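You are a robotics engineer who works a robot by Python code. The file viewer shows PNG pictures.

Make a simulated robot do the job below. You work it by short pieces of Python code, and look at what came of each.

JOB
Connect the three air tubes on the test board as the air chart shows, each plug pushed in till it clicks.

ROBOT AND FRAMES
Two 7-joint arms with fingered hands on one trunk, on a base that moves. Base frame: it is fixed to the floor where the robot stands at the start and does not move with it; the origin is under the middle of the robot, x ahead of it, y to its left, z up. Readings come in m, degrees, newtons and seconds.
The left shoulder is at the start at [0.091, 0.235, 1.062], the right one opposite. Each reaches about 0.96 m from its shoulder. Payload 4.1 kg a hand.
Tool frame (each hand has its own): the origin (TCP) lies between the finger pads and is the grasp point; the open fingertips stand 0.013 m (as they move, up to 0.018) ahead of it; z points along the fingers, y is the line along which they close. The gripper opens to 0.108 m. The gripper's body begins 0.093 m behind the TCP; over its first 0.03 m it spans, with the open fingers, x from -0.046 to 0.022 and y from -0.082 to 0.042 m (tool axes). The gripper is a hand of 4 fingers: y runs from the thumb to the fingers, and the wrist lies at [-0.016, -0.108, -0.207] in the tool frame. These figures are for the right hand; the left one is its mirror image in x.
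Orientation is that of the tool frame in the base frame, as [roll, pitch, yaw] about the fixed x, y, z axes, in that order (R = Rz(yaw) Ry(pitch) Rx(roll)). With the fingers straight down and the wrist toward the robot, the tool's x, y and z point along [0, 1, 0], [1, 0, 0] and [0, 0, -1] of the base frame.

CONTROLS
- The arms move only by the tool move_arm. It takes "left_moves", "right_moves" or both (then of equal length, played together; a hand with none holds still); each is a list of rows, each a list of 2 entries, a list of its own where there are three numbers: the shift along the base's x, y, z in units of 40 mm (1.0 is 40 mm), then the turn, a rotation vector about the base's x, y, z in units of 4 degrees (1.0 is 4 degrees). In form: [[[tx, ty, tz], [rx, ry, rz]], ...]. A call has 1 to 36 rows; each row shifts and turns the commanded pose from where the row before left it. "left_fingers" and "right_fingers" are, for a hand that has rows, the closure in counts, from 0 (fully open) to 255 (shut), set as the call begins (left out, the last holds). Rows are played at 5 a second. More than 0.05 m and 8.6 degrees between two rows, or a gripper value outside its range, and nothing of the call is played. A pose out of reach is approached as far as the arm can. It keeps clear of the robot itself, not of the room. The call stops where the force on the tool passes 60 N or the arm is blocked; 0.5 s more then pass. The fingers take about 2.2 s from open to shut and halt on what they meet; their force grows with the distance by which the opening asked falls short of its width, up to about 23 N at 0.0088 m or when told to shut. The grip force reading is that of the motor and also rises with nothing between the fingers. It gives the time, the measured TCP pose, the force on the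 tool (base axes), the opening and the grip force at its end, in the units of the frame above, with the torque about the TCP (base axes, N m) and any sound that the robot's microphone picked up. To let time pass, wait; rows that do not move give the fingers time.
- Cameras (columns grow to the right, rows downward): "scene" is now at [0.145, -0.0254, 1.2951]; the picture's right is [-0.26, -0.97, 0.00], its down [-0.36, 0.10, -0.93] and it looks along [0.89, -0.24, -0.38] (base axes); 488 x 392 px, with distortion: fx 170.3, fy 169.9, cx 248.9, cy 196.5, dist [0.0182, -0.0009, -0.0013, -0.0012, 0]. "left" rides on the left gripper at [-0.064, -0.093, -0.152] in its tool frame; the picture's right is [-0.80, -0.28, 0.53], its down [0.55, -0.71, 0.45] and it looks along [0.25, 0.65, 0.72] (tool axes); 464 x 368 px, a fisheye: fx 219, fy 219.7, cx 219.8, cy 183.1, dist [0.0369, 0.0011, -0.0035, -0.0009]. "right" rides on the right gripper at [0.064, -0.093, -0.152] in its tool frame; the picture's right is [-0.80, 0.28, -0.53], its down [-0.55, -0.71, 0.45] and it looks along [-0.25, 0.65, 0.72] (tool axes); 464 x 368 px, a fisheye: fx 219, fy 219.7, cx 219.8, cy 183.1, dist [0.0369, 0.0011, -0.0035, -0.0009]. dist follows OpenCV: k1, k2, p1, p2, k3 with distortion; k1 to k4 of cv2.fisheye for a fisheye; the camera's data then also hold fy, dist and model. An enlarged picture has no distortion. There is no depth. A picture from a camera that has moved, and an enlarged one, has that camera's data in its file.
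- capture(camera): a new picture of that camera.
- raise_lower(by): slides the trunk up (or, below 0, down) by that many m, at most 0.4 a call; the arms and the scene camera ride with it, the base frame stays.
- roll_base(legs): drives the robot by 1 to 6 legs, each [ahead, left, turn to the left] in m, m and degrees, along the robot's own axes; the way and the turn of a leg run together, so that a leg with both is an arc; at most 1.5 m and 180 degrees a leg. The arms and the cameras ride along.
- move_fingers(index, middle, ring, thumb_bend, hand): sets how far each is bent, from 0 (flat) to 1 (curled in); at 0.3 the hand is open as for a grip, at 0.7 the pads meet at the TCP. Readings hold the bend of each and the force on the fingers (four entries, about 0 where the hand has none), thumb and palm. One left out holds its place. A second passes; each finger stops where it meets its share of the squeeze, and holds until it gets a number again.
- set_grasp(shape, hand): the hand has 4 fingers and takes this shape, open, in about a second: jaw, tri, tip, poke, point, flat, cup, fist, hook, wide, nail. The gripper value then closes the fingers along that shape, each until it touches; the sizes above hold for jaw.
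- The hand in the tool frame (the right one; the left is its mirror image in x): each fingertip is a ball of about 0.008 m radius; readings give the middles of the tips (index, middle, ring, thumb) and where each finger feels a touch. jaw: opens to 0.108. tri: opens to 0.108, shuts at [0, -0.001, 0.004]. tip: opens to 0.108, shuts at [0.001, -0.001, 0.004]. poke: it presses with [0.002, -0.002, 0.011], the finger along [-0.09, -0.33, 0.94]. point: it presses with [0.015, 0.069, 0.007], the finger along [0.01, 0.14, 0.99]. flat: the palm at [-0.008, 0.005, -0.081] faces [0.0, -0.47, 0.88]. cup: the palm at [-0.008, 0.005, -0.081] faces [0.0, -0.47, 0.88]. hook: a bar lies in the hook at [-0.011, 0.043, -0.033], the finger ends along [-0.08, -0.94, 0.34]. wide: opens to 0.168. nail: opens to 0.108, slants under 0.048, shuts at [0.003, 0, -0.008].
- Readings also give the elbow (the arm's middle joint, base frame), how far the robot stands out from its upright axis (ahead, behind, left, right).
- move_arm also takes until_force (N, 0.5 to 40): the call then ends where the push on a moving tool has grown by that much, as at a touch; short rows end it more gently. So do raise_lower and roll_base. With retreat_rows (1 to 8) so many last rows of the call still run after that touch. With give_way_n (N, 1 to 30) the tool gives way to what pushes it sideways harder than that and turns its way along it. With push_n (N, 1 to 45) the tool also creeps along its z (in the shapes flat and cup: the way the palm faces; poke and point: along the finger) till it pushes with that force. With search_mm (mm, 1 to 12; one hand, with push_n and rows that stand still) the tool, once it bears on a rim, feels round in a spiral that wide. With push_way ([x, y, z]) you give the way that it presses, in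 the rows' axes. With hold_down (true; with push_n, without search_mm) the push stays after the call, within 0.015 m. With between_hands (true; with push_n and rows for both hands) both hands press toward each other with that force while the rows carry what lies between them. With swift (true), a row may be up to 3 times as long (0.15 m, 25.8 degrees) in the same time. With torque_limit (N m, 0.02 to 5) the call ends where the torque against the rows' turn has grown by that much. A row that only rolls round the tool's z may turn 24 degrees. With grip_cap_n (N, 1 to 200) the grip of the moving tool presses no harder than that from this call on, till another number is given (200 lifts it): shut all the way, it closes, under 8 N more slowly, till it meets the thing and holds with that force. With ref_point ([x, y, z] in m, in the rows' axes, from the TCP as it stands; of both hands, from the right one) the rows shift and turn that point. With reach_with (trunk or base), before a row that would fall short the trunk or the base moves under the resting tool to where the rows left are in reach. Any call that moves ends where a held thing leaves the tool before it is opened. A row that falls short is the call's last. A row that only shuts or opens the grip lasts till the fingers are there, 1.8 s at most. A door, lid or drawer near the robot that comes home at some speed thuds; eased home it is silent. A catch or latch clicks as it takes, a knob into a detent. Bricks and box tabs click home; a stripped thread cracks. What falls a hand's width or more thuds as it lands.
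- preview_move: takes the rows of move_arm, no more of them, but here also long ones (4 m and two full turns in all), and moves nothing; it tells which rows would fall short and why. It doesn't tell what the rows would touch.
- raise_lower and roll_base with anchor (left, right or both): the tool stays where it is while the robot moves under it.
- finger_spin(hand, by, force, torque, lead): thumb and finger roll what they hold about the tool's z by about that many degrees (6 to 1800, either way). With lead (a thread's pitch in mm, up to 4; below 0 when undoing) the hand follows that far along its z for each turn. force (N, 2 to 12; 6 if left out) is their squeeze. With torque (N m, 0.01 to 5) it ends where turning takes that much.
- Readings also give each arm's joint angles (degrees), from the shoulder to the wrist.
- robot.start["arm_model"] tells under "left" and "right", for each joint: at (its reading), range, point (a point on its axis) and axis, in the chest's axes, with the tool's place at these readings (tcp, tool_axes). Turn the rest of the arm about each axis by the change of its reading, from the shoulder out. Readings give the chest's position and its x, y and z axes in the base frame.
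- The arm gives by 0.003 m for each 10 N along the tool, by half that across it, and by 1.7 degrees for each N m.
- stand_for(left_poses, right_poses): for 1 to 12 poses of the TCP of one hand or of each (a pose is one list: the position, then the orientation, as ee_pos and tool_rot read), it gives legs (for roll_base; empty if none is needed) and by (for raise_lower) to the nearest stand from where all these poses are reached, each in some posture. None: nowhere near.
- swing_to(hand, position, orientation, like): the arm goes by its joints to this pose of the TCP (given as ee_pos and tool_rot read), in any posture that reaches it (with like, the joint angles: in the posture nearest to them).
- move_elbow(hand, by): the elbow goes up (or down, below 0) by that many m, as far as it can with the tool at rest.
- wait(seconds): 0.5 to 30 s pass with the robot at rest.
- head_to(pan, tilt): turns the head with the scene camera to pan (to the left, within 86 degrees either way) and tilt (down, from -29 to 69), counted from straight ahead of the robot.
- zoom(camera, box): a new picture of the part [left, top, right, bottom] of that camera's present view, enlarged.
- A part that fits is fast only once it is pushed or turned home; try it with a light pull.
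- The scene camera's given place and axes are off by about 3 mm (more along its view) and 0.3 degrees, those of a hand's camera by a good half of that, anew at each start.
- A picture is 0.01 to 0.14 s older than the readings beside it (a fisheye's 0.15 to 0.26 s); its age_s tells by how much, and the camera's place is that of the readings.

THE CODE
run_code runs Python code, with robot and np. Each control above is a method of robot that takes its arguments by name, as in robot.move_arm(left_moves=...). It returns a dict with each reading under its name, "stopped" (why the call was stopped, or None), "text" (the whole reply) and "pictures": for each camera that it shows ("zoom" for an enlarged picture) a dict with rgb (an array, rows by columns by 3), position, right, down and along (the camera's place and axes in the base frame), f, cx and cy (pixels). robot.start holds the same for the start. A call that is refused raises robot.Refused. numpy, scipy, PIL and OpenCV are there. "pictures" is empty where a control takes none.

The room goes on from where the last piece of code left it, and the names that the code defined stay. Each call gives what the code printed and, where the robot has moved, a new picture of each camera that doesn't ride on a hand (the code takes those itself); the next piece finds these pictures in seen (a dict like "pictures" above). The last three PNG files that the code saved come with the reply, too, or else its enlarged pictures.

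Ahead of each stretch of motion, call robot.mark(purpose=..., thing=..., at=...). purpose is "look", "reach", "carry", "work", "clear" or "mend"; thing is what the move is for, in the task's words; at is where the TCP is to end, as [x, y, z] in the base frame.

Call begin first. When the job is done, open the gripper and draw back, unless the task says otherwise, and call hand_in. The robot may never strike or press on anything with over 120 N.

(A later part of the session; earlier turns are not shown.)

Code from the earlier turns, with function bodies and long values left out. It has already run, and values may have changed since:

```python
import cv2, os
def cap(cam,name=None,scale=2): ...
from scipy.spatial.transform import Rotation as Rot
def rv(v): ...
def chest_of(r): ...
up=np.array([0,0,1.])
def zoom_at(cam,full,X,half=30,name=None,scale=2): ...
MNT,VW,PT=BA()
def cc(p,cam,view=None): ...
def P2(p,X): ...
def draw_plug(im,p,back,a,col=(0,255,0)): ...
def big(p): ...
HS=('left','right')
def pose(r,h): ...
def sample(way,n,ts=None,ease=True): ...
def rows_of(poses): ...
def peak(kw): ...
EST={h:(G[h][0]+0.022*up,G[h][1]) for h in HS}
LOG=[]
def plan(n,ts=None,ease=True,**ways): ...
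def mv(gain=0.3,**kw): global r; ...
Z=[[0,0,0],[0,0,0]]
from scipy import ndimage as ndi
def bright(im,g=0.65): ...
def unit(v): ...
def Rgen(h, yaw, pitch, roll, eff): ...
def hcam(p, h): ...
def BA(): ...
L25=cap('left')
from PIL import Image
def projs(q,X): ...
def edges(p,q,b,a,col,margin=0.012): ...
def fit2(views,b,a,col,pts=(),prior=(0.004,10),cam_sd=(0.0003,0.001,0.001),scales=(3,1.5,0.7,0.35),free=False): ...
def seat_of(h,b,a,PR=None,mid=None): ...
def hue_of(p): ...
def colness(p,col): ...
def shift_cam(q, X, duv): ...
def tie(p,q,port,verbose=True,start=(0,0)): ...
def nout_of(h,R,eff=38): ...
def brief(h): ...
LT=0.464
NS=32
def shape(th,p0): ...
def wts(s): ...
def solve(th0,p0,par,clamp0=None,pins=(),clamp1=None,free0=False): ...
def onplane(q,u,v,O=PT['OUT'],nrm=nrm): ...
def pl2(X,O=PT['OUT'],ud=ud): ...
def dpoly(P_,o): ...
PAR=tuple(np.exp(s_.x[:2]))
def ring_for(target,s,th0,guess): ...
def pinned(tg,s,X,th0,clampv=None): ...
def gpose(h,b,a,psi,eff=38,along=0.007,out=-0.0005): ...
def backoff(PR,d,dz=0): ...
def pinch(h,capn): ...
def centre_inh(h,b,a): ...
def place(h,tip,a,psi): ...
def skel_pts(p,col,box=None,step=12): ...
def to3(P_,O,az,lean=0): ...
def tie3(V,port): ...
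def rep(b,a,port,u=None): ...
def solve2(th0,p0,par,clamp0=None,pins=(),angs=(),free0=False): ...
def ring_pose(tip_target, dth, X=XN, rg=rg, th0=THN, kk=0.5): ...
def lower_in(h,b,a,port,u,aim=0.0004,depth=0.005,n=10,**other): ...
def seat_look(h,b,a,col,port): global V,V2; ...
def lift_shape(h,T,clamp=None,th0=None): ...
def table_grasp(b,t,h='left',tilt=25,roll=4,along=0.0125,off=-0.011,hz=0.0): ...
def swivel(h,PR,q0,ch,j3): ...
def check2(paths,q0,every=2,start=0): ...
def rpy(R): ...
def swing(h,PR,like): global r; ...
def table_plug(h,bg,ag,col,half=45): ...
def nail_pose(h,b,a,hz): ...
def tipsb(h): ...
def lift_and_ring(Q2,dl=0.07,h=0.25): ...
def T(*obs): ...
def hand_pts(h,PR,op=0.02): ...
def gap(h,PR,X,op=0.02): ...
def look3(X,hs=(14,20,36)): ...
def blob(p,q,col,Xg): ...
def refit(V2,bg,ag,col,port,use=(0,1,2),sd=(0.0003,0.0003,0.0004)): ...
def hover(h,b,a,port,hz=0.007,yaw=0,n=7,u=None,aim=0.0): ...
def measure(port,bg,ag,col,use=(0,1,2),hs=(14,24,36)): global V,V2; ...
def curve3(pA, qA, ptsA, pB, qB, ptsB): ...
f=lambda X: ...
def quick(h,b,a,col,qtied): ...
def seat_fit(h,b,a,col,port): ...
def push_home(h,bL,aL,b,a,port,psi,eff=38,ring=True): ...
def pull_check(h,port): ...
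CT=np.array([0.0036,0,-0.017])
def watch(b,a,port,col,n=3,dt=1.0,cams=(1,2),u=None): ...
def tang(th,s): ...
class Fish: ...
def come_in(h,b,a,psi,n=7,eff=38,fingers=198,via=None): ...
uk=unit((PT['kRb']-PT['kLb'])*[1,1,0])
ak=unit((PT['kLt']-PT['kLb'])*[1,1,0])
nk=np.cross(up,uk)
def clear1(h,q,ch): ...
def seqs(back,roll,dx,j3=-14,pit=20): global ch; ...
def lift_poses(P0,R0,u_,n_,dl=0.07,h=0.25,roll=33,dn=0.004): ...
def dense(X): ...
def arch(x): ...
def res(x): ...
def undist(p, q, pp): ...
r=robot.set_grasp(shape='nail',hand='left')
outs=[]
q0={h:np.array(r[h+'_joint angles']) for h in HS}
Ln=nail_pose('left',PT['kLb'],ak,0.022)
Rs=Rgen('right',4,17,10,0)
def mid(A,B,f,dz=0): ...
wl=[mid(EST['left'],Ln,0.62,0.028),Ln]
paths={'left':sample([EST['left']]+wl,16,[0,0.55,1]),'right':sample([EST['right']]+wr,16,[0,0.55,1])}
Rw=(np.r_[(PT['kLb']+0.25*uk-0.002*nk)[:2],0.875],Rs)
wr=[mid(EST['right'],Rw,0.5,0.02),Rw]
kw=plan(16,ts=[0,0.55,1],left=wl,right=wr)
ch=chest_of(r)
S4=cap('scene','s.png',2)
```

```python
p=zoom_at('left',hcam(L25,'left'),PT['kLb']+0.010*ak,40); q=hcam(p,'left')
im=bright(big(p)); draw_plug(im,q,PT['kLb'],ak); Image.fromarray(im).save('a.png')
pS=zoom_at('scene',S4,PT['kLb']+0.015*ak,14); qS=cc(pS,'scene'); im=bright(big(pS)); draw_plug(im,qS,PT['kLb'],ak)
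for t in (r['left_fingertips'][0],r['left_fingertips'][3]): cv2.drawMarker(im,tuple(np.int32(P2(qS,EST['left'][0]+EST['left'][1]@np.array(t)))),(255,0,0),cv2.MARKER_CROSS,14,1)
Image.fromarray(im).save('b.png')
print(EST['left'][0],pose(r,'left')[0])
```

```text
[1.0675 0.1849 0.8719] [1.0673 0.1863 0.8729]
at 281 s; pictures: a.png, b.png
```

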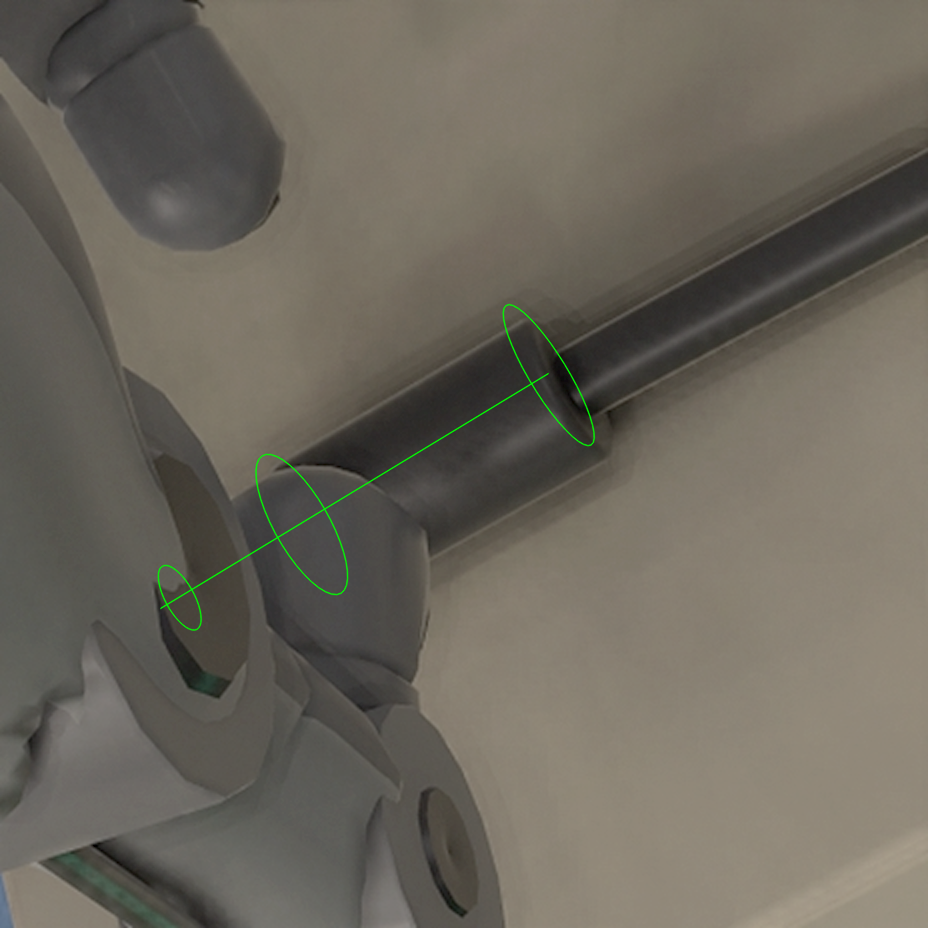

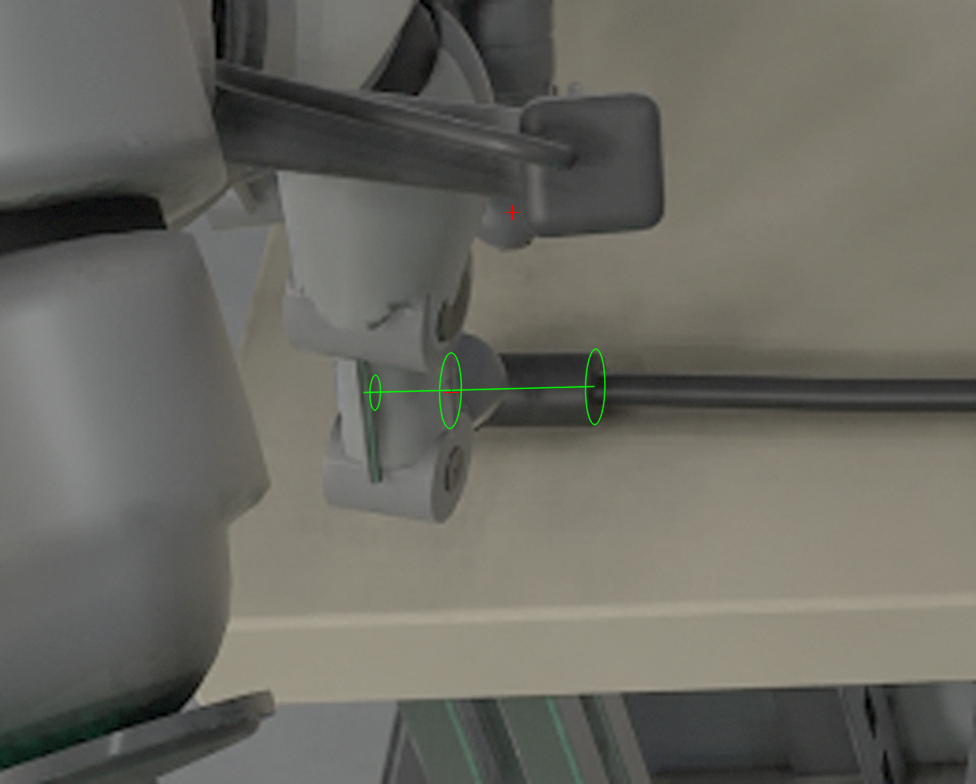

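```python
for i in range(56,64):
    e=LOG[i]; print(i,e['t'],e['left_ee_pos'],e['left_tool_rot'],'w',e['left_gripper_width'],'g',e['left_grip_force'],'F',e.get('left_mean force',e['left_wrist_force']),e['left_finger forces'],e.get('left_touch'),e['left_fingertips'][0],e['left_fingertips'][3],e['left_bend']); print('    ',e['text'].split('\n')[-1][:200])
def onz_(q,uv,z):
    d=q['along']+((uv[0]-.5)/2-q['cx'])/q['f']*q['right']+((uv[1]-.5)/2-q['cy'])/q['f']*q['down']; return q['position']+d*(z-q['position'][2])/d[2]
b1=onz_(q,(567,386),0.8562); m1=onz_(q,(372,500),0.8562); print(b1,m1,unit(m1-b1),ak)
im=bright(big(p)); draw_plug(im,q,b1,unit(m1-b1)); Image.fromarray(im).save('a.png')
```

```text
56 186.9 [1.2276, 0.1467, 0.8537] [178.0, 0.3, 100.7] w 0.0244 g 0.0 F [0.8, 0.1, 0.1] [0.4, 0.0, 0.1, 0.0, 0.0, 0.1] [[-0.0019, 0.0307, -0.005], None, None, None] [-0.0022, 0.0194, -0.0081] [0.0001, -0.0202, -0.0088] [0.7, 0.93, 0.95, 0.3]
     head pan, tilt: [3.1, 44.0]
57 188.0 [1.2272, 0.1462, 0.8527] [177.6, 0.4, 100.8] w 0.0234 g 0.0 F [-0.37, -0.2, 2.0] [3.0, 0.1, 0.1, 0.1, 0.0, 0.0] [[-0.0023, 0.032, -0.0065], None, None, None] [-0.0016, 0.0187, -0.0078] [0.0001, -0.0202, -0.0088] [0.7, 0.93, 0.95, 0.3]
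     head pan, tilt: [3.1, 44.0]
58 190.1 [1.2266, 0.1471, 0.8515] [177.9, 0.4, 100.7] w 0.0092 g 5.0 F [-0.15, -0.23, 2.93] [5.2, 0.0, 0.0, 0.0, 4.3, 0.0] [[-0.0023, 0.0069, -0.0067], None, None, [-0.0019, -0.0074, -0.0068]] [-0.0039, 0.0109, -0.0079] [-0.0021, -0.0135, -0.0095] [0.73, 0.99, 1.0, 0.29]
     head pan, tilt: [3.1, 44.0]
59 191.6 [1.227, 0.147, 0.8513] [177.6, 0.5, 100.9] w 0.0097 g 1.8 F [-0.97, 0.17, 5.56] [8.4, 0.0, 0.0, 0.0, 2.5, 0.0] [[0.0001, 0.032, -0.0151], None, None, [-0.0018, -0.0061, -0.0072]] [-0.0039, 0.0109, -0.0079] [-0.0006, -0.0145, -0.009] [0.73, 0.95, 0.97, 0.3]
     head pan, tilt: [3.1, 44.0]
60 192.7 [1.2268, 0.1472, 0.8515] [177.8, 0.4, 100.8] w 0.0092 g 4.9 F [-1.22, 0.22, 4.28] [6.9, 0.1, 0.0, 0.0, 4.7, 0.0] [[-0.0025, 0.006, -0.0062], None, None, [-0.0028, -0.0068, -0.0071]] [-0.0039, 0.0109, -0.0079] [-0.0013, -0.0132, -0.0091] [0.73, 1.0, 1.0, 0.3]
     head pan, tilt: [3.1, 44.0]
61 194.6 [1.218, 0.1453, 0.8503] [177.7, 0.4, 100.9] w 0.0106 g 1.5 F [2.19, 0.13, 5.61] [6.1, 0.1, 0.1, 0.1, 1.1, 0.1] [[-0.0055, 0.0083, -0.0017], None, None, [-0.0021, -0.0063, -0.0064]] [-0.0021, 0.0121, -0.0068] [-0.0013, -0.0132, -0.0091] [0.72, 0.95, 0.97, 0.3]
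     head pan, tilt: [3.1, 44.0]
62 195.7 [1.2175, 0.1453, 0.85] [177.8, 0.3, 100.8] w 0.0093 g 5.1 F [1.51, 0.3, 3.43] [6.1, 0.0, 0.0, 0.0, 4.0, 0.0] [[-0.0027, 0.0069, -0.0059], None, None, [-0.0016, -0.0065, -0.0068]] [-0.0018, 0.0119, -0.0092] [-0.0013, -0.0113, -0.0093] [0.72, 1.0, 1.0, 0.3]
     head pan, tilt: [3.1, 44.0]
63 197.8 [1.2319, 0.0759, 1.0997] [144.9, 2.6, 99.6] w 0.0079 g 4.7 F [-0.2, 0.6, 0.0] [3.4, 0.1, 0.0, 0.0, 3.7, 0.1] [[0.0011, 0.0063, -0.0021], None, None, [0.0026, -0.0062, -0.0021]] [-0.0028, 0.0113, -0.0068] [-0.0013, -0.0113, -0.0093] [0.73, 1.0, 1.0, 0.3]
     head pan, tilt: [3.1, 44.0]
[1.0664 0.1686 0.8562] [1.0649 0.1879 0.8562] [-0.0788  0.9969  0.    ] [-0.0925  0.9957  0.    ]
at 281 s; pictures: a.png
```

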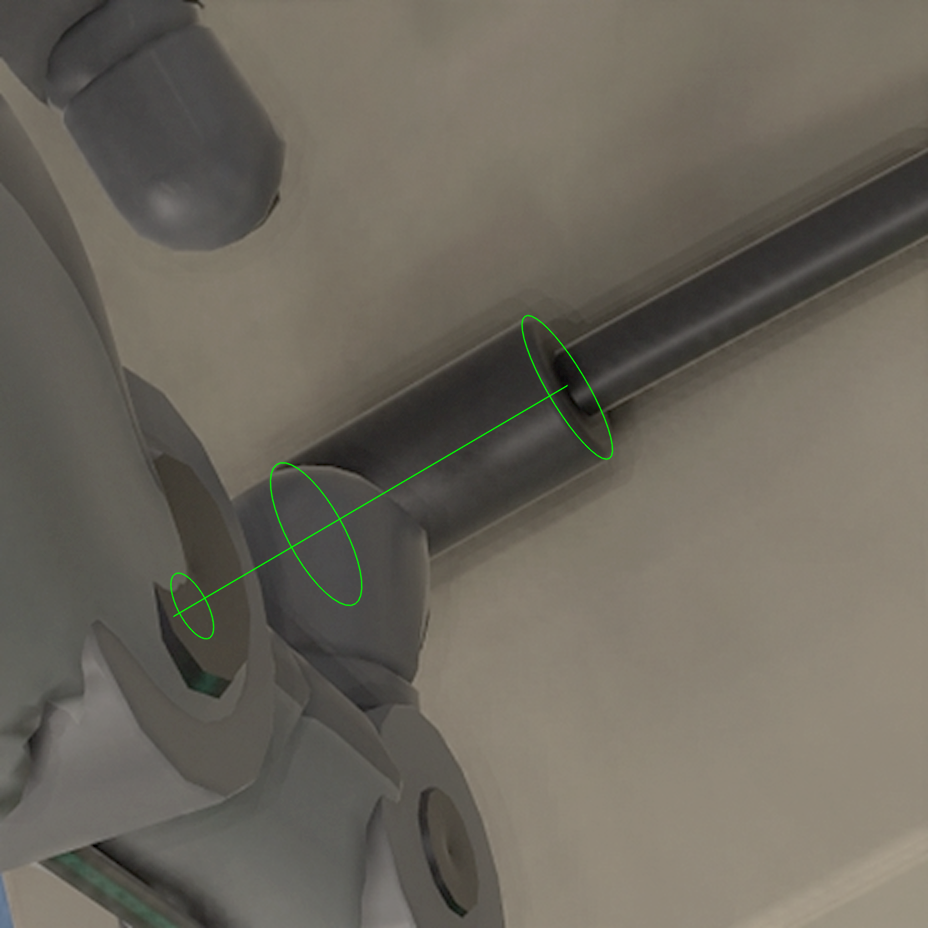

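```python
bK,aK=b1,unit(unit(m1-b1)+ak)
G=nail_pose('left',bK,aK,0.003); print(G[0],G[0]-EST['left'][0])
robot.mark(purpose='reach',thing='black tube, left plug',at=nail_pose('left',bK,aK,0.0)[0].tolist())
mv(gain=0,**plan(4,left=[G])); brief('left')
mv(left_moves=[Z]*3,push_n=3); brief('left'); tipsb('left')
if r['left_ee_pos'][2]<0.8535:
    mv(left_moves=[Z]*2,left_fingers=255,grip_cap_n=4,push_n=3); brief('left'); tipsb('left'); print(r['left_fingertips'])
p=zoom_at('left',hcam(L25,'left'),bK+0.010*aK,40); q=hcam(p,'left')
im=bright(big(p)); draw_plug(im,q,bK,aK); Image.fromarray(im).save('a.png')
```

```text
[1.0658 0.183  0.8525] [-0.0017 -0.0019 -0.0194]
left meas-cmd mm [0.7 0.8 0.2] deg [-0.09 -0.11  0.39]
right meas-cmd mm [-0.7  0.1 -1.7] deg [ 0.07 -0.06  0.05]
  t 282.5 left pos [1.0665, 0.1838, 0.8527] F [-0.2, -0.3, -0.6] w 0.0227 grip 0.0 touch None | None []
left meas-cmd mm [ 2.4  1.  -1.1] deg [-0.17 -0.32  0.29]
right meas-cmd mm [-1.   0.  -1.4] deg [ 0.07 -0.06  0.05]
  t 283.3 left pos [1.0682, 0.184, 0.8514] F [0.5, 0.1, 3.4] w 0.0231 grip 0.1 touch [[-0.0048, 0.016, 0.001], None, None, None] | None []
   tips [[1.0874, 0.1835, 0.8593], [1.0479, 0.1827, 0.8603]] touch [[1.0846, 0.1807, 0.8505], None] [3.2, 0.0, 0.0, 0.0, 0.0, 0.0]
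left meas-cmd mm [-1.7 -1.1 -0.7] deg [ 0.06  0.51 -0.5 ]
right meas-cmd mm [-0.6 -0.1 -1.2] deg [ 0.05 -0.04  0.03]
  t 284.8 left pos [1.0665, 0.1829, 0.8507] F [0.1, -0.6, 2.7] w 0.0089 grip 4.2 touch [[-0.0045, 0.007, -0.0038], None, None, [-0.0021, -0.0063, -0.0068]] | None []
   tips [[1.0793, 0.1813, 0.8591], [1.0536, 0.1806, 0.8602]] touch [[1.0739, 0.179, 0.8545], [1.0604, 0.1803, 0.8575]] [5.4, 0.1, 0.1, 0.0, 3.4, 0.1]
[[-0.0027, 0.0126, -0.0084], [0.0093, -0.0036, -0.0568], [0.0271, -0.0074, -0.0647], [-0.0013, -0.0131, -0.0095]]
at 285 s; pictures: scene, a.png
```

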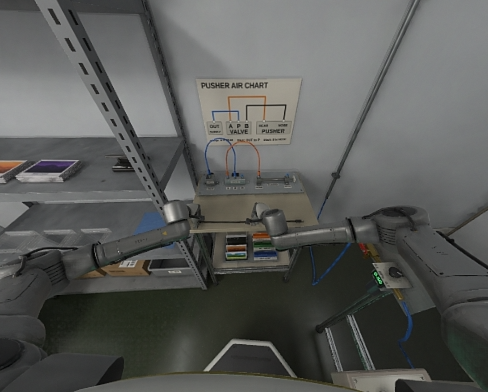

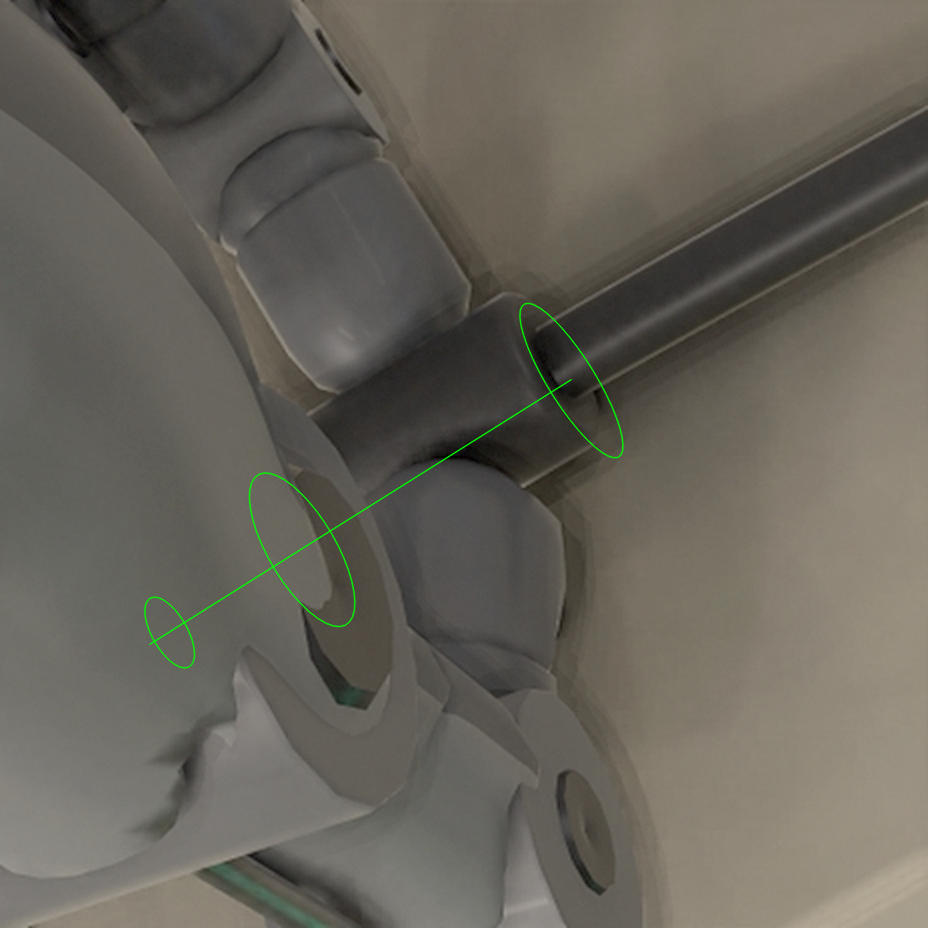

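```python
ch=chest_of(r); q0={h:np.array(r[h+'_joint angles']) for h in HS}
P0,R0=EST['left']; Q0,S0=EST['right']; ul=unit((Q0-P0)*[1,1,0]); print(P0,Q0,ul)
# free hang of the tube from the ring
for s_r in (0.255,0.27,0.285):
    th0=np.interp(np.linspace(0,1,NS+2),[0,s_r/LT,1],[1.3,0,-1.1])
    th,Pp=solve(th0,np.array([-0.12,-0.22]),PAR,pins=[(s_r,np.array([0,0.]))],free0=True)
    print(s_r,'left tip',Pp[0].round(3),'tilt',round(90-np.degrees(th[0]),1),'right tip',Pp[-1].round(3),'tangent',round(np.degrees(tang(th,s_r)),1))
lp=lift_poses(P0,R0,ul,nk,dl=0.07,h=0.25,roll=30,dn=0.002)
q1=check2({'left':lp},q0,4)
Q2=(np.array([1.10,-0.075,1.15]),Rgen('right',2,4,10,0))
L2=(P0+0.175*up+0.075*ul+0.008*nk,rv(ul*np.radians(34))@R0)
pathL=sample([lp[-1],L2],8); pathR=sample([(Q0,S0),Q2],8)
fr=np.cumsum([0,18,38,46,46,46,46,37])/277.
pathR=[mid((Q0,S0),Q2,f) for f in fr]; pathL=[mid(lp[-1],L2,f) for f in fr]
print(peak({'l':rows_of(pathL),'r':rows_of(pathR)}))
q2=check2({'left':pathL,'right':pathR},q1,1)
for a_,b_ in zip(pathL,pathR): print(round(np.linalg.norm(a_[0]+0.011*ul-b_[0]-b_[1]@CT),3),end=' ')
```

```text
[1.0665 0.1829 0.8507] [ 1.083  -0.0796  0.8735] [ 0.0629 -0.998   0.    ]
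0.255 left tip [-0.122 -0.248] tilt 9.8 right tip [ 0.141 -0.186] tangent 4.4
0.27 left tip [-0.116 -0.268] tilt 7.8 right tip [ 0.146 -0.163] tangent 7.5
0.285 left tip [-0.11  -0.287] tilt 6.1 right tip [ 0.151 -0.139] tangent 10.7
4 arms 0.127 cam-cam | L 0.036 hand-post | R 0.027 upper-pole [ 32.  56. -55. 115.  16. -68.  74.] [ 60.  34. -95.  98.   3. -56. 119.]
8 arms 0.120 cam-wrist | L 0.101 hand-post | R 0.027 upper-pole [ 38.  53. -53. 130.  -3. -83.  79.] [ 60.  34. -95.  98.   3. -56. 119.]
{'l': (np.float64(12.5), np.float64(0.7)), 'r': (np.float64(46.0), np.float64(2.2))}
1 arms 0.112 cam-wrist | L 0.102 hand-post | R 0.035 upper-pole [ 37.  53. -53. 130.  -4. -82.  79.] [ 62.  34. -95. 100.   6. -57. 118.]
2 arms 0.091 cam-cam | L 0.102 hand-post | R 0.053 upper-pole [ 36.  53. -54. 129.  -6. -81.  80.] [ 66.  36. -95. 104.  11. -61. 116.]
3 arms 0.055 cam-cam | L 0.103 hand-post | R 0.081 upper-pole [ 35.  52. -55. 127.  -9. -79.  80.] [ 71.  37. -94. 108.  17. -66. 114.]
4 arms 0.046 cam-cam | L 0.104 hand-post | R 0.111 upper-pole [ 34.  51. -55. 126. -11. -78.  81.] [ 76.  38. -92. 112.  24. -69. 111.]
5 arms 0.070 cam-cam | L 0.105 hand-post | R 0.142 upper-pole [ 33.  51. -56. 124. -14. -76.  82.] [ 81.  39. -90. 114.  31. -73. 109.]
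6 arms 0.113 cam-cam | L 0.105 hand-post | R 0.172 upper-pole [ 31.  50. -57. 122. -16. -75.  83.] [ 86.  40. -88. 115.  37. -76. 106.]
7 arms 0.138 wrist-cam | L 0.106 hand-post | R 0.195 upper-pole [ 31.  49. -57. 121. -18. -73.  84.] [ 90.  40. -87. 115.  43. -78. 104.]
0.279 0.262 0.228 0.196 0.178 0.178 0.197 0.222
at 285 s; pictures: none, as the robot has not moved
```

```python
Q2=(np.array([1.10,-0.115,1.155]),Rgen('right',2,-2,10,0))
L2=(np.array([1.085,0.088,1.035]),rv(ul*np.radians(33))@R0)
fr=np.cumsum([0,20,40,46,46,46,46,37])/281.
pathR=[];pathL=[]
for f in fr:
    a_=mid((Q0,S0),Q2,f); g_=np.clip((f-0.15)/0.55,0,1); g_=g_*g_*(3-2*g_); a_[0][:2]=Q0[:2]+(Q2[0]-Q0)[:2]*g_; pathR.append(a_)
    b_=mid(lp[-1],L2,f); g_=np.clip((f-0.5)/0.5,0,1); b_[0][:2]=lp[-1][0][:2]+(L2[0]-lp[-1][0])[:2]*g_; pathL.append(b_)
kw2={'left_moves':[Z]*2+rows_of(pathL),'right_moves':[Z]*2+rows_of(pathR)}; kw1={'left_moves':rows_of(lp)}
print(peak(kw1),peak(kw2),[round(np.linalg.norm(a_[0]+0.011*ul-b_[0]-b_[1]@CT),3) for a_,b_ in zip(pathL,pathR)])
assert max(v[0] for v in peak(kw2).values())<49.9 and peak(kw1)['left_moves'][0]<49.9+0.0 or True
print(robot.preview_move(**kw1)['text'].split('\n')[0])
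if max(v[0] for v in peak(kw2).values())<49.95 and peak(kw1)['left_moves'][0]<49.95 and peak(kw1)['left_moves'][1]<8.5:
    n0=len(LOG)
    robot.mark(purpose='carry',thing='black tube, lift its left plug',at=lp[-1][0].tolist())
    mv(gain=0,**kw1); held=r['stopped'] is None and r['left_gripper_width']>0.002
    if held:
        robot.mark(purpose='carry',thing='black tube by its middle',at=Q2[0].tolist())
        mv(gain=0,**kw2,right_fingers=255)
        if r['stopped'] and EST['right'][0][2]<Q2[0][2]-0.02:
            mv(gain=0,**plan(max(3,int(np.linalg.norm(Q2[0]-EST['right'][0])/0.032)+1),right=[Q2]))
        r=robot.set_grasp(shape='tip',hand='left'); LOG.append(r)
    for e in LOG[n0:]: print(e['t'],e['left_ee_pos'],e['left_gripper_width'],e.get('left_touch'),e['right_ee_pos'],e['right_gripper_width'],e['stopped'],[l for l in e['text'].split('\n') if 'heard' in l])
    S4=cap('scene','s.png',2); pr=cap('right','r.png',2)
```

```text
{'left_moves': (np.float64(49.9), np.float64(6.6))} {'left_moves': (np.float64(14.1), np.float64(0.5)), 'right_moves': (np.float64(49.0), np.float64(3.1))} [np.float64(0.279), np.float64(0.261), np.float64(0.228), np.float64(0.21), np.float64(0.209), np.float64(0.208), np.float64(0.216), np.float64(0.233)]
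every row is in reach
left meas-cmd mm [ -1.3  18.2 -31.5] deg [-0.36  4.88  0.24]
right meas-cmd mm [-0.2 -0.1  0.8] deg [-0.06 -0.04  0.02]
287.0 [1.0716, 0.1314, 1.0692] 0.0 None [1.0828, -0.0797, 0.8743] 0.0242 stopped in row 8 (left hand): the held thing left the tool; the commanded pose is now the measured one ['heard: thud']
at 287 s; pictures: scene, s.png, r.png
```

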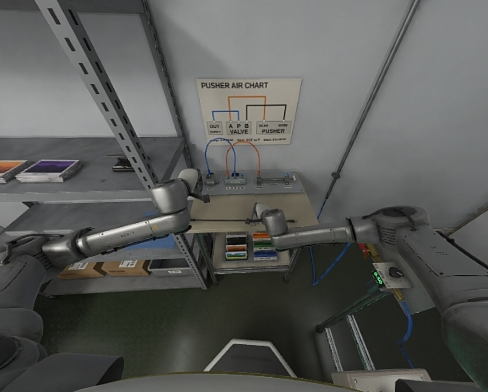

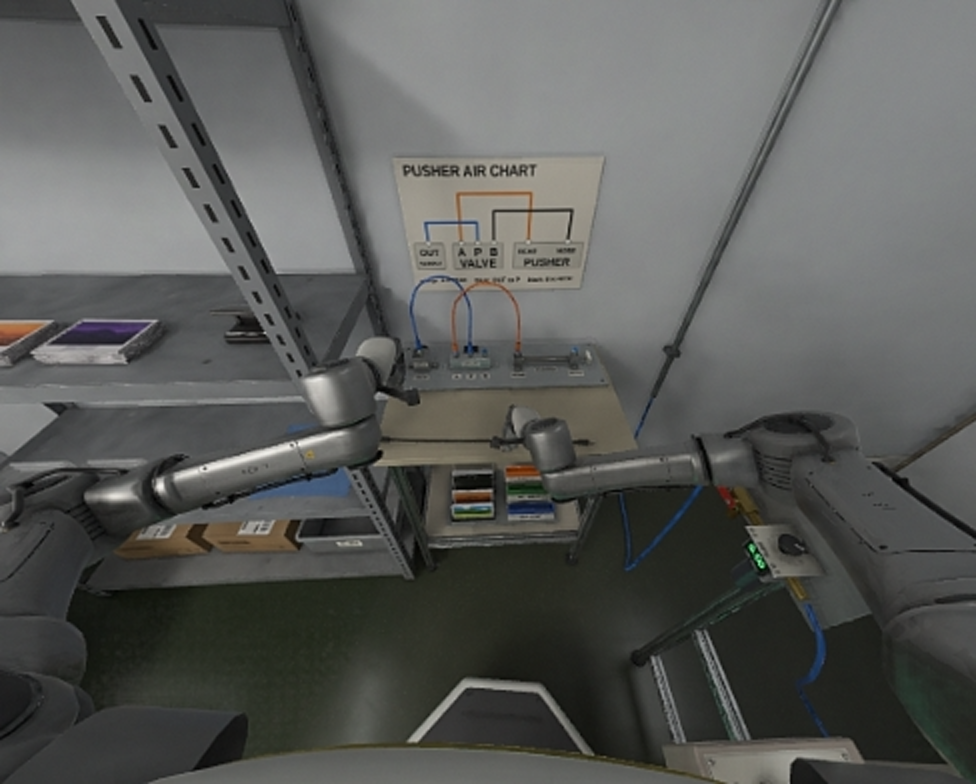

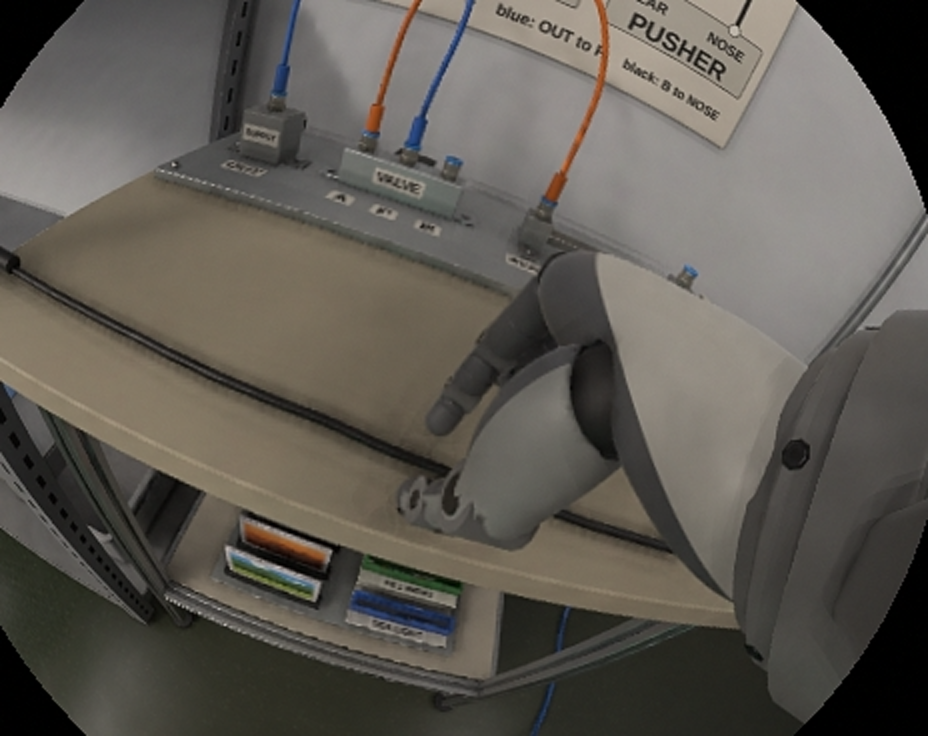

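```python
for h in HS: EST[h]=pose(r,h) if h=='left' else EST[h]
pl=cap('left','l.png',2)
pa=zoom_at('scene',S4,np.array([1.075,0.19,0.856]),16,'a.png'); pb=zoom_at('scene',S4,np.array([1.10,-0.28,0.856]),16,'b.png')
print(r['left_joint angles'],r['left_tool_rot'])
```

```text
[35.3, 55.4, -51.7, 129.3, 1.4, -80.0, 78.5] [155.1, 0.6, 94.8]
at 287 s; pictures: l.png, a.png, b.png
```

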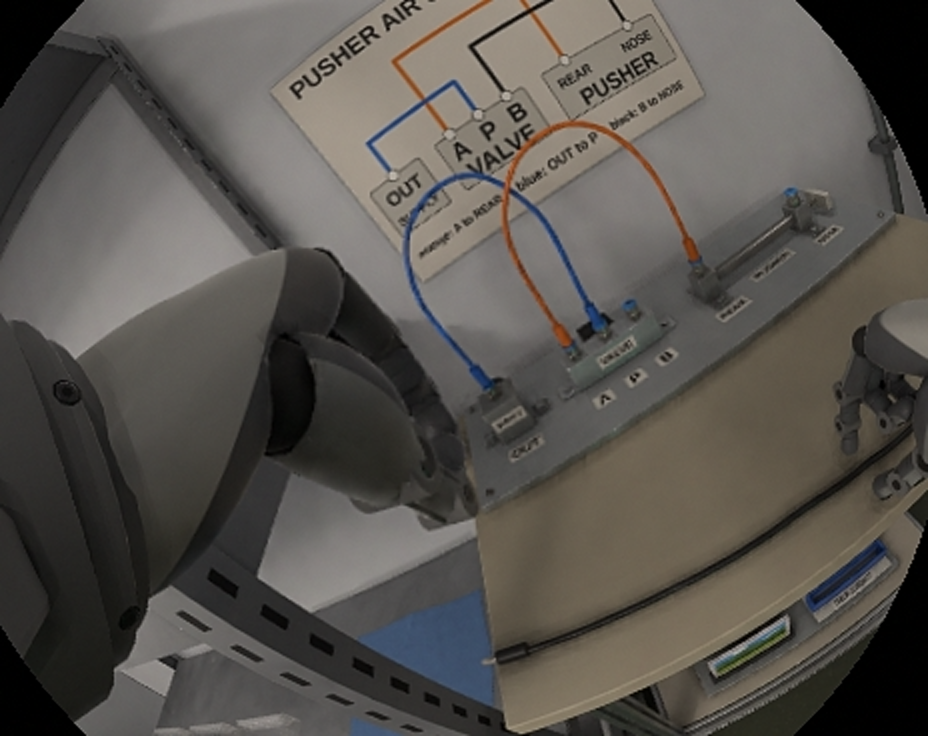

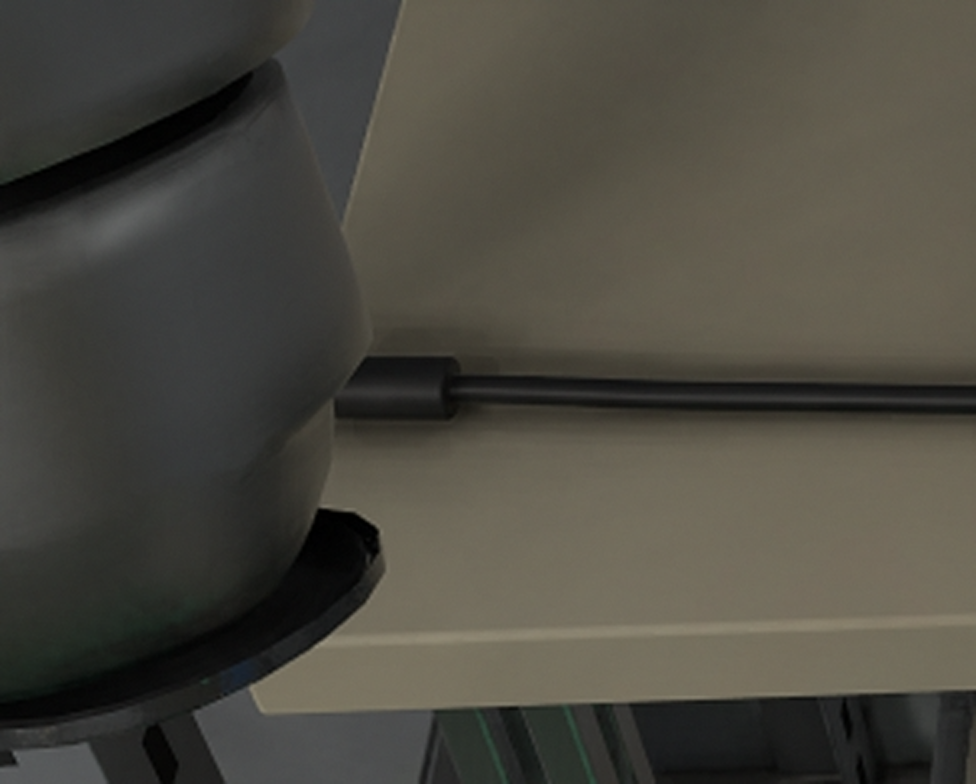

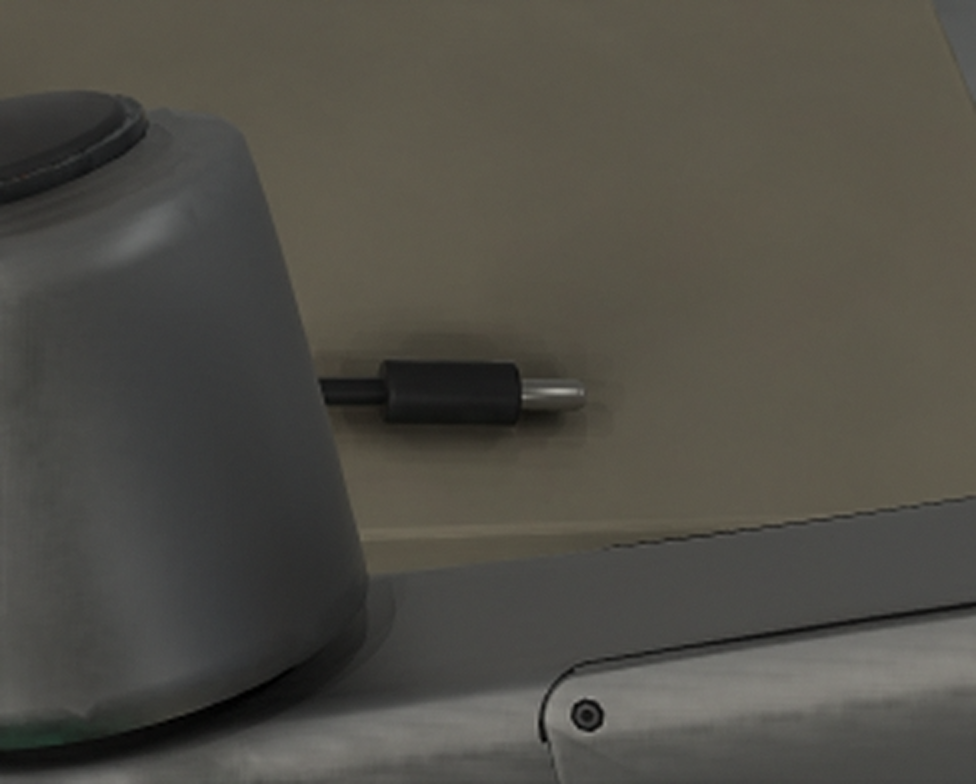

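```python
for i,e in enumerate(LOG[:40]):
    print(i,e['t'],'L',np.round(e['left_ee_pos'],3).tolist(),np.round(e['left_tool_rot']).tolist(),e['left_gripper_width'],e['left_grip_force'],e['left_shape'],'R',np.round(e['right_ee_pos'],3).tolist(),np.round(e['right_tool_rot']).tolist(),e['right_gripper_width'],e['right_grip_force'],e['right_shape'],(e['stopped'] or '')[8:60],[l for l in e['text'].split('\n') if 'heard' in l])
print(r['left_fingertips'],r['left_bend'])
pz=zoom_at('left',hcam(L25,'left'),np.array([1.07,0.22,0.856]),30,'a.png')
pz2=zoom_at('scene',S4,EST['left'][0],12,'b.png')
```

```text
0 24.4 L [1.19, 0.19, 0.863] [-180.0, -40.0, 94.0] 0.0302 0.0 tip R [1.205, -0.287, 0.862] [180.0, 40.0, 92.0] 0.0283 0.1 tip  []
1 26.9 L [1.19, 0.189, 0.864] [180.0, -40.0, 94.0] 0.0056 23.5 tip R [1.206, -0.286, 0.863] [180.0, 40.0, 92.0] 0.0061 23.4 tip  []
2 29.2 L [1.206, 0.189, 0.925] [167.0, -10.0, 104.0] 0.0052 10.5 tip R [1.231, -0.26, 0.925] [176.0, 12.0, 90.0] 0.0068 10.4 tip  []
3 35.4 L [1.305, 0.18, 0.994] [175.0, 47.0, 144.0] 0.0051 10.2 tip R [1.33, -0.027, 0.995] [180.0, -46.0, 87.0] 0.0002 16.3 tip in row 14 (right hand): the held thing left the tool []
4 38.7 L [1.347, 0.187, 0.965] [-178.0, 56.0, 150.0] 0.0057 10.1 tip R [1.331, -0.027, 0.994] [180.0, -46.0, 86.0] 0.0002 23.0 tip  []
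5 45.9 L [1.347, 0.186, 0.965] [-178.0, 56.0, 150.0] 0.015 0.0 nail R [1.331, -0.027, 0.994] [180.0, -46.0, 86.0] 0.0002 23.0 tip  []
6 50.5 L [1.348, 0.187, 0.965] [-178.0, 56.0, 150.0] 0.015 0.0 nail R [1.28, -0.132, 0.894] [174.0, 8.0, 27.0] 0.0272 0.1 tip  []
7 52.3 L [1.348, 0.186, 0.965] [-178.0, 56.0, 150.0] 0.015 0.1 nail R [1.28, -0.133, 0.871] [174.0, 8.0, 27.0] 0.0256 0.1 tip in row 4 (right hand): the force on the tool changed []
8 54.0 L [1.348, 0.186, 0.965] [-178.0, 56.0, 150.0] 0.015 0.0 nail R [1.281, -0.132, 0.872] [174.0, 8.0, 27.0] 0.0096 5.2 tip  []
9 56.3 L [1.348, 0.186, 0.965] [-178.0, 56.0, 150.0] 0.015 0.0 nail R [1.276, -0.132, 0.868] [174.0, 8.0, 27.0] 0.0191 0.0 tip  []
10 57.8 L [1.348, 0.187, 0.965] [-178.0, 56.0, 150.0] 0.015 0.1 nail R [1.276, -0.132, 0.869] [174.0, 9.0, 27.0] 0.0017 3.5 tip  []
11 61.3 L [1.349, 0.186, 0.965] [-178.0, 56.0, 150.0] 0.015 0.1 nail R [1.256, -0.165, 1.042] [162.0, 18.0, 69.0] 0.0005 4.1 tip in row 14 (right hand): the held thing left the tool ['heard: thud']
12 69.1 L [1.348, 0.186, 0.965] [-178.0, 56.0, 150.0] 0.015 0.0 nail R [1.268, -0.161, 0.895] [177.0, -6.0, 26.0] 0.027 0.1 tip  []
13 70.6 L [1.348, 0.186, 0.965] [-178.0, 56.0, 150.0] 0.015 0.1 nail R [1.269, -0.162, 0.868] [177.0, -6.0, 20.0] 0.027 0.1 tip  []
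14 72.6 L [1.348, 0.186, 0.965] [-178.0, 56.0, 150.0] 0.015 0.2 nail R [1.269, -0.162, 0.868] [177.0, -6.0, 20.0] 0.0041 9.5 tip  []
15 75.7 L [1.348, 0.186, 0.965] [-178.0, 56.0, 150.0] 0.015 0.1 nail R [1.148, -0.222, 0.871] [177.0, 8.0, 25.0] 0.0035 10.2 tip  []
16 76.8 L [1.349, 0.187, 0.965] [-178.0, 56.0, 150.0] 0.015 0.0 nail R [1.149, -0.22, 0.865] [177.0, 8.0, 25.0] 0.0095 0.0 tip  []
17 80.6 L [1.349, 0.187, 0.965] [-178.0, 56.0, 150.0] 0.015 0.0 nail R [1.335, -0.136, 0.918] [180.0, -16.0, 27.0] 0.0319 0.0 tip  []
18 81.9 L [1.349, 0.188, 0.965] [-178.0, 56.0, 150.0] 0.015 0.0 nail R [1.347, -0.146, 0.882] [180.0, -14.0, 26.0] 0.0319 0.1 tip  []
19 83.8 L [1.349, 0.188, 0.965] [-178.0, 56.0, 150.0] 0.015 0.0 nail R [1.348, -0.146, 0.883] [180.0, -14.0, 26.0] 0.0 7.9 tip  []
20 87.5 L [1.348, 0.187, 0.965] [-178.0, 56.0, 150.0] 0.015 0.0 nail R [1.391, -0.119, 1.029] [176.0, -15.0, 31.0] 0.0 7.8 tip  []
21 95.1 L [1.234, 0.164, 1.012] [174.0, 47.0, 144.0] 0.0394 0.1 tip R [1.3, 0.0, 1.205] [165.0, -0.0, 94.0] 0.0 7.4 tip  []
22 98.3 L [1.293, 0.115, 0.975] [168.0, 46.0, 140.0] 0.0311 0.0 tip R [1.3, 0.0, 1.205] [165.0, -0.0, 94.0] 0.0 8.1 tip  []
23 102.3 L [1.29, 0.12, 0.974] [168.0, 46.0, 140.0] 0.0217 0.1 tip R [1.3, 0.0, 1.205] [165.0, -0.0, 94.0] 0.0 7.6 tip  []
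24 104.1 L [1.289, 0.12, 0.975] [168.0, 46.0, 140.0] 0.0064 10.2 tip R [1.3, 0.0, 1.205] [165.0, -0.0, 94.0] 0.0 8.1 tip  []
25 106.6 L [1.352, 0.183, 0.96] [180.0, 52.0, 150.0] 0.0063 10.3 tip R [1.344, 0.06, 1.19] [165.0, -0.0, 94.0] 0.0 8.3 tip  []
26 114.6 L [1.353, 0.177, 0.972] [168.0, 46.0, 141.0] 0.0298 0.1 tip R [1.363, 0.059, 1.196] [165.0, -0.0, 94.0] 0.0 7.9 tip  []
27 118.5 L [1.356, 0.177, 0.956] [168.0, 44.0, 141.0] 0.0271 0.0 tip R [1.364, 0.06, 1.183] [165.0, 0.0, 94.0] 0.0 8.3 tip  []
28 119.6 L [1.354, 0.178, 0.961] [172.0, 46.0, 144.0] 0.0209 0.1 tip R [1.364, 0.06, 1.183] [165.0, 0.0, 94.0] 0.0 8.1 tip  []
29 121.3 L [1.353, 0.179, 0.96] [172.0, 46.0, 144.0] 0.009 8.6 tip R [1.364, 0.06, 1.183] [165.0, -0.0, 94.0] 0.0 8.2 tip  []
30 123.4 L [1.352, 0.184, 0.954] [-180.0, 52.0, 150.0] 0.0096 7.7 tip R [1.364, 0.065, 1.172] [165.0, -0.0, 94.0] 0.0 7.6 tip in row 7 (left hand): the force on the tool changed  []
31 125.1 L [1.352, 0.184, 0.952] [180.0, 52.0, 150.0] 0.008 23.4 tip R [1.364, 0.064, 1.172] [165.0, -0.0, 94.0] 0.0 7.9 tip  []
32 126.6 L [1.352, 0.184, 0.946] [180.0, 53.0, 150.0] 0.008 22.9 tip R [1.363, 0.064, 1.173] [165.0, -0.0, 94.0] 0.0 8.0 tip  ['heard: snap']
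33 128.3 L [1.352, 0.184, 0.948] [-180.0, 52.0, 150.0] 0.0072 22.9 tip R [1.364, 0.065, 1.172] [165.0, -0.0, 94.0] 0.0 7.8 tip  []
34 129.5 L [1.351, 0.184, 0.948] [-180.0, 52.0, 150.0] 0.0072 22.9 tip R [1.364, 0.065, 1.172] [165.0, -0.0, 94.0] 0.0 7.9 tip in row 4 (left hand): the force on the tool changed  []
35 135.8 L [1.37, -0.065, 1.028] [-141.0, 64.0, 172.0] 0.0385 0.0 tip R [1.364, 0.065, 1.172] [165.0, -0.0, 94.0] 0.0 7.5 tip  []
36 137.9 L [1.37, -0.065, 1.028] [-141.0, 64.0, 172.0] 0.0079 3.5 tip R [1.364, 0.065, 1.172] [165.0, -0.0, 94.0] 0.0 8.1 tip  []
37 140.7 L [1.369, 0.036, 0.962] [-179.0, 52.0, 139.0] 0.0 1.4 tip R [1.36, 0.156, 1.142] [165.0, 0.0, 95.0] 0.0 7.9 tip in row 11 (left hand): the held thing left the tool; []
38 144.7 L [1.329, 0.084, 0.957] [-161.0, 60.0, 156.0] 0.0376 0.0 tip R [1.361, 0.134, 1.141] [165.0, 0.0, 95.0] 0.0 8.0 tip  []
39 148.1 L [1.329, 0.084, 0.957] [-161.0, 60.0, 156.0] 0.0376 0.1 tip R [1.363, 0.122, 1.145] [165.0, -25.0, 95.0] 0.0 8.0 tip  []
[[-0.0026, 0.0068, -0.0076], [0.0093, -0.0043, -0.0506], [0.027, -0.0077, -0.0601], [-0.0014, -0.0072, -0.0077]] [0.73, 0.93, 0.95, 0.29]
at 287 s; pictures: a.png, b.png
```

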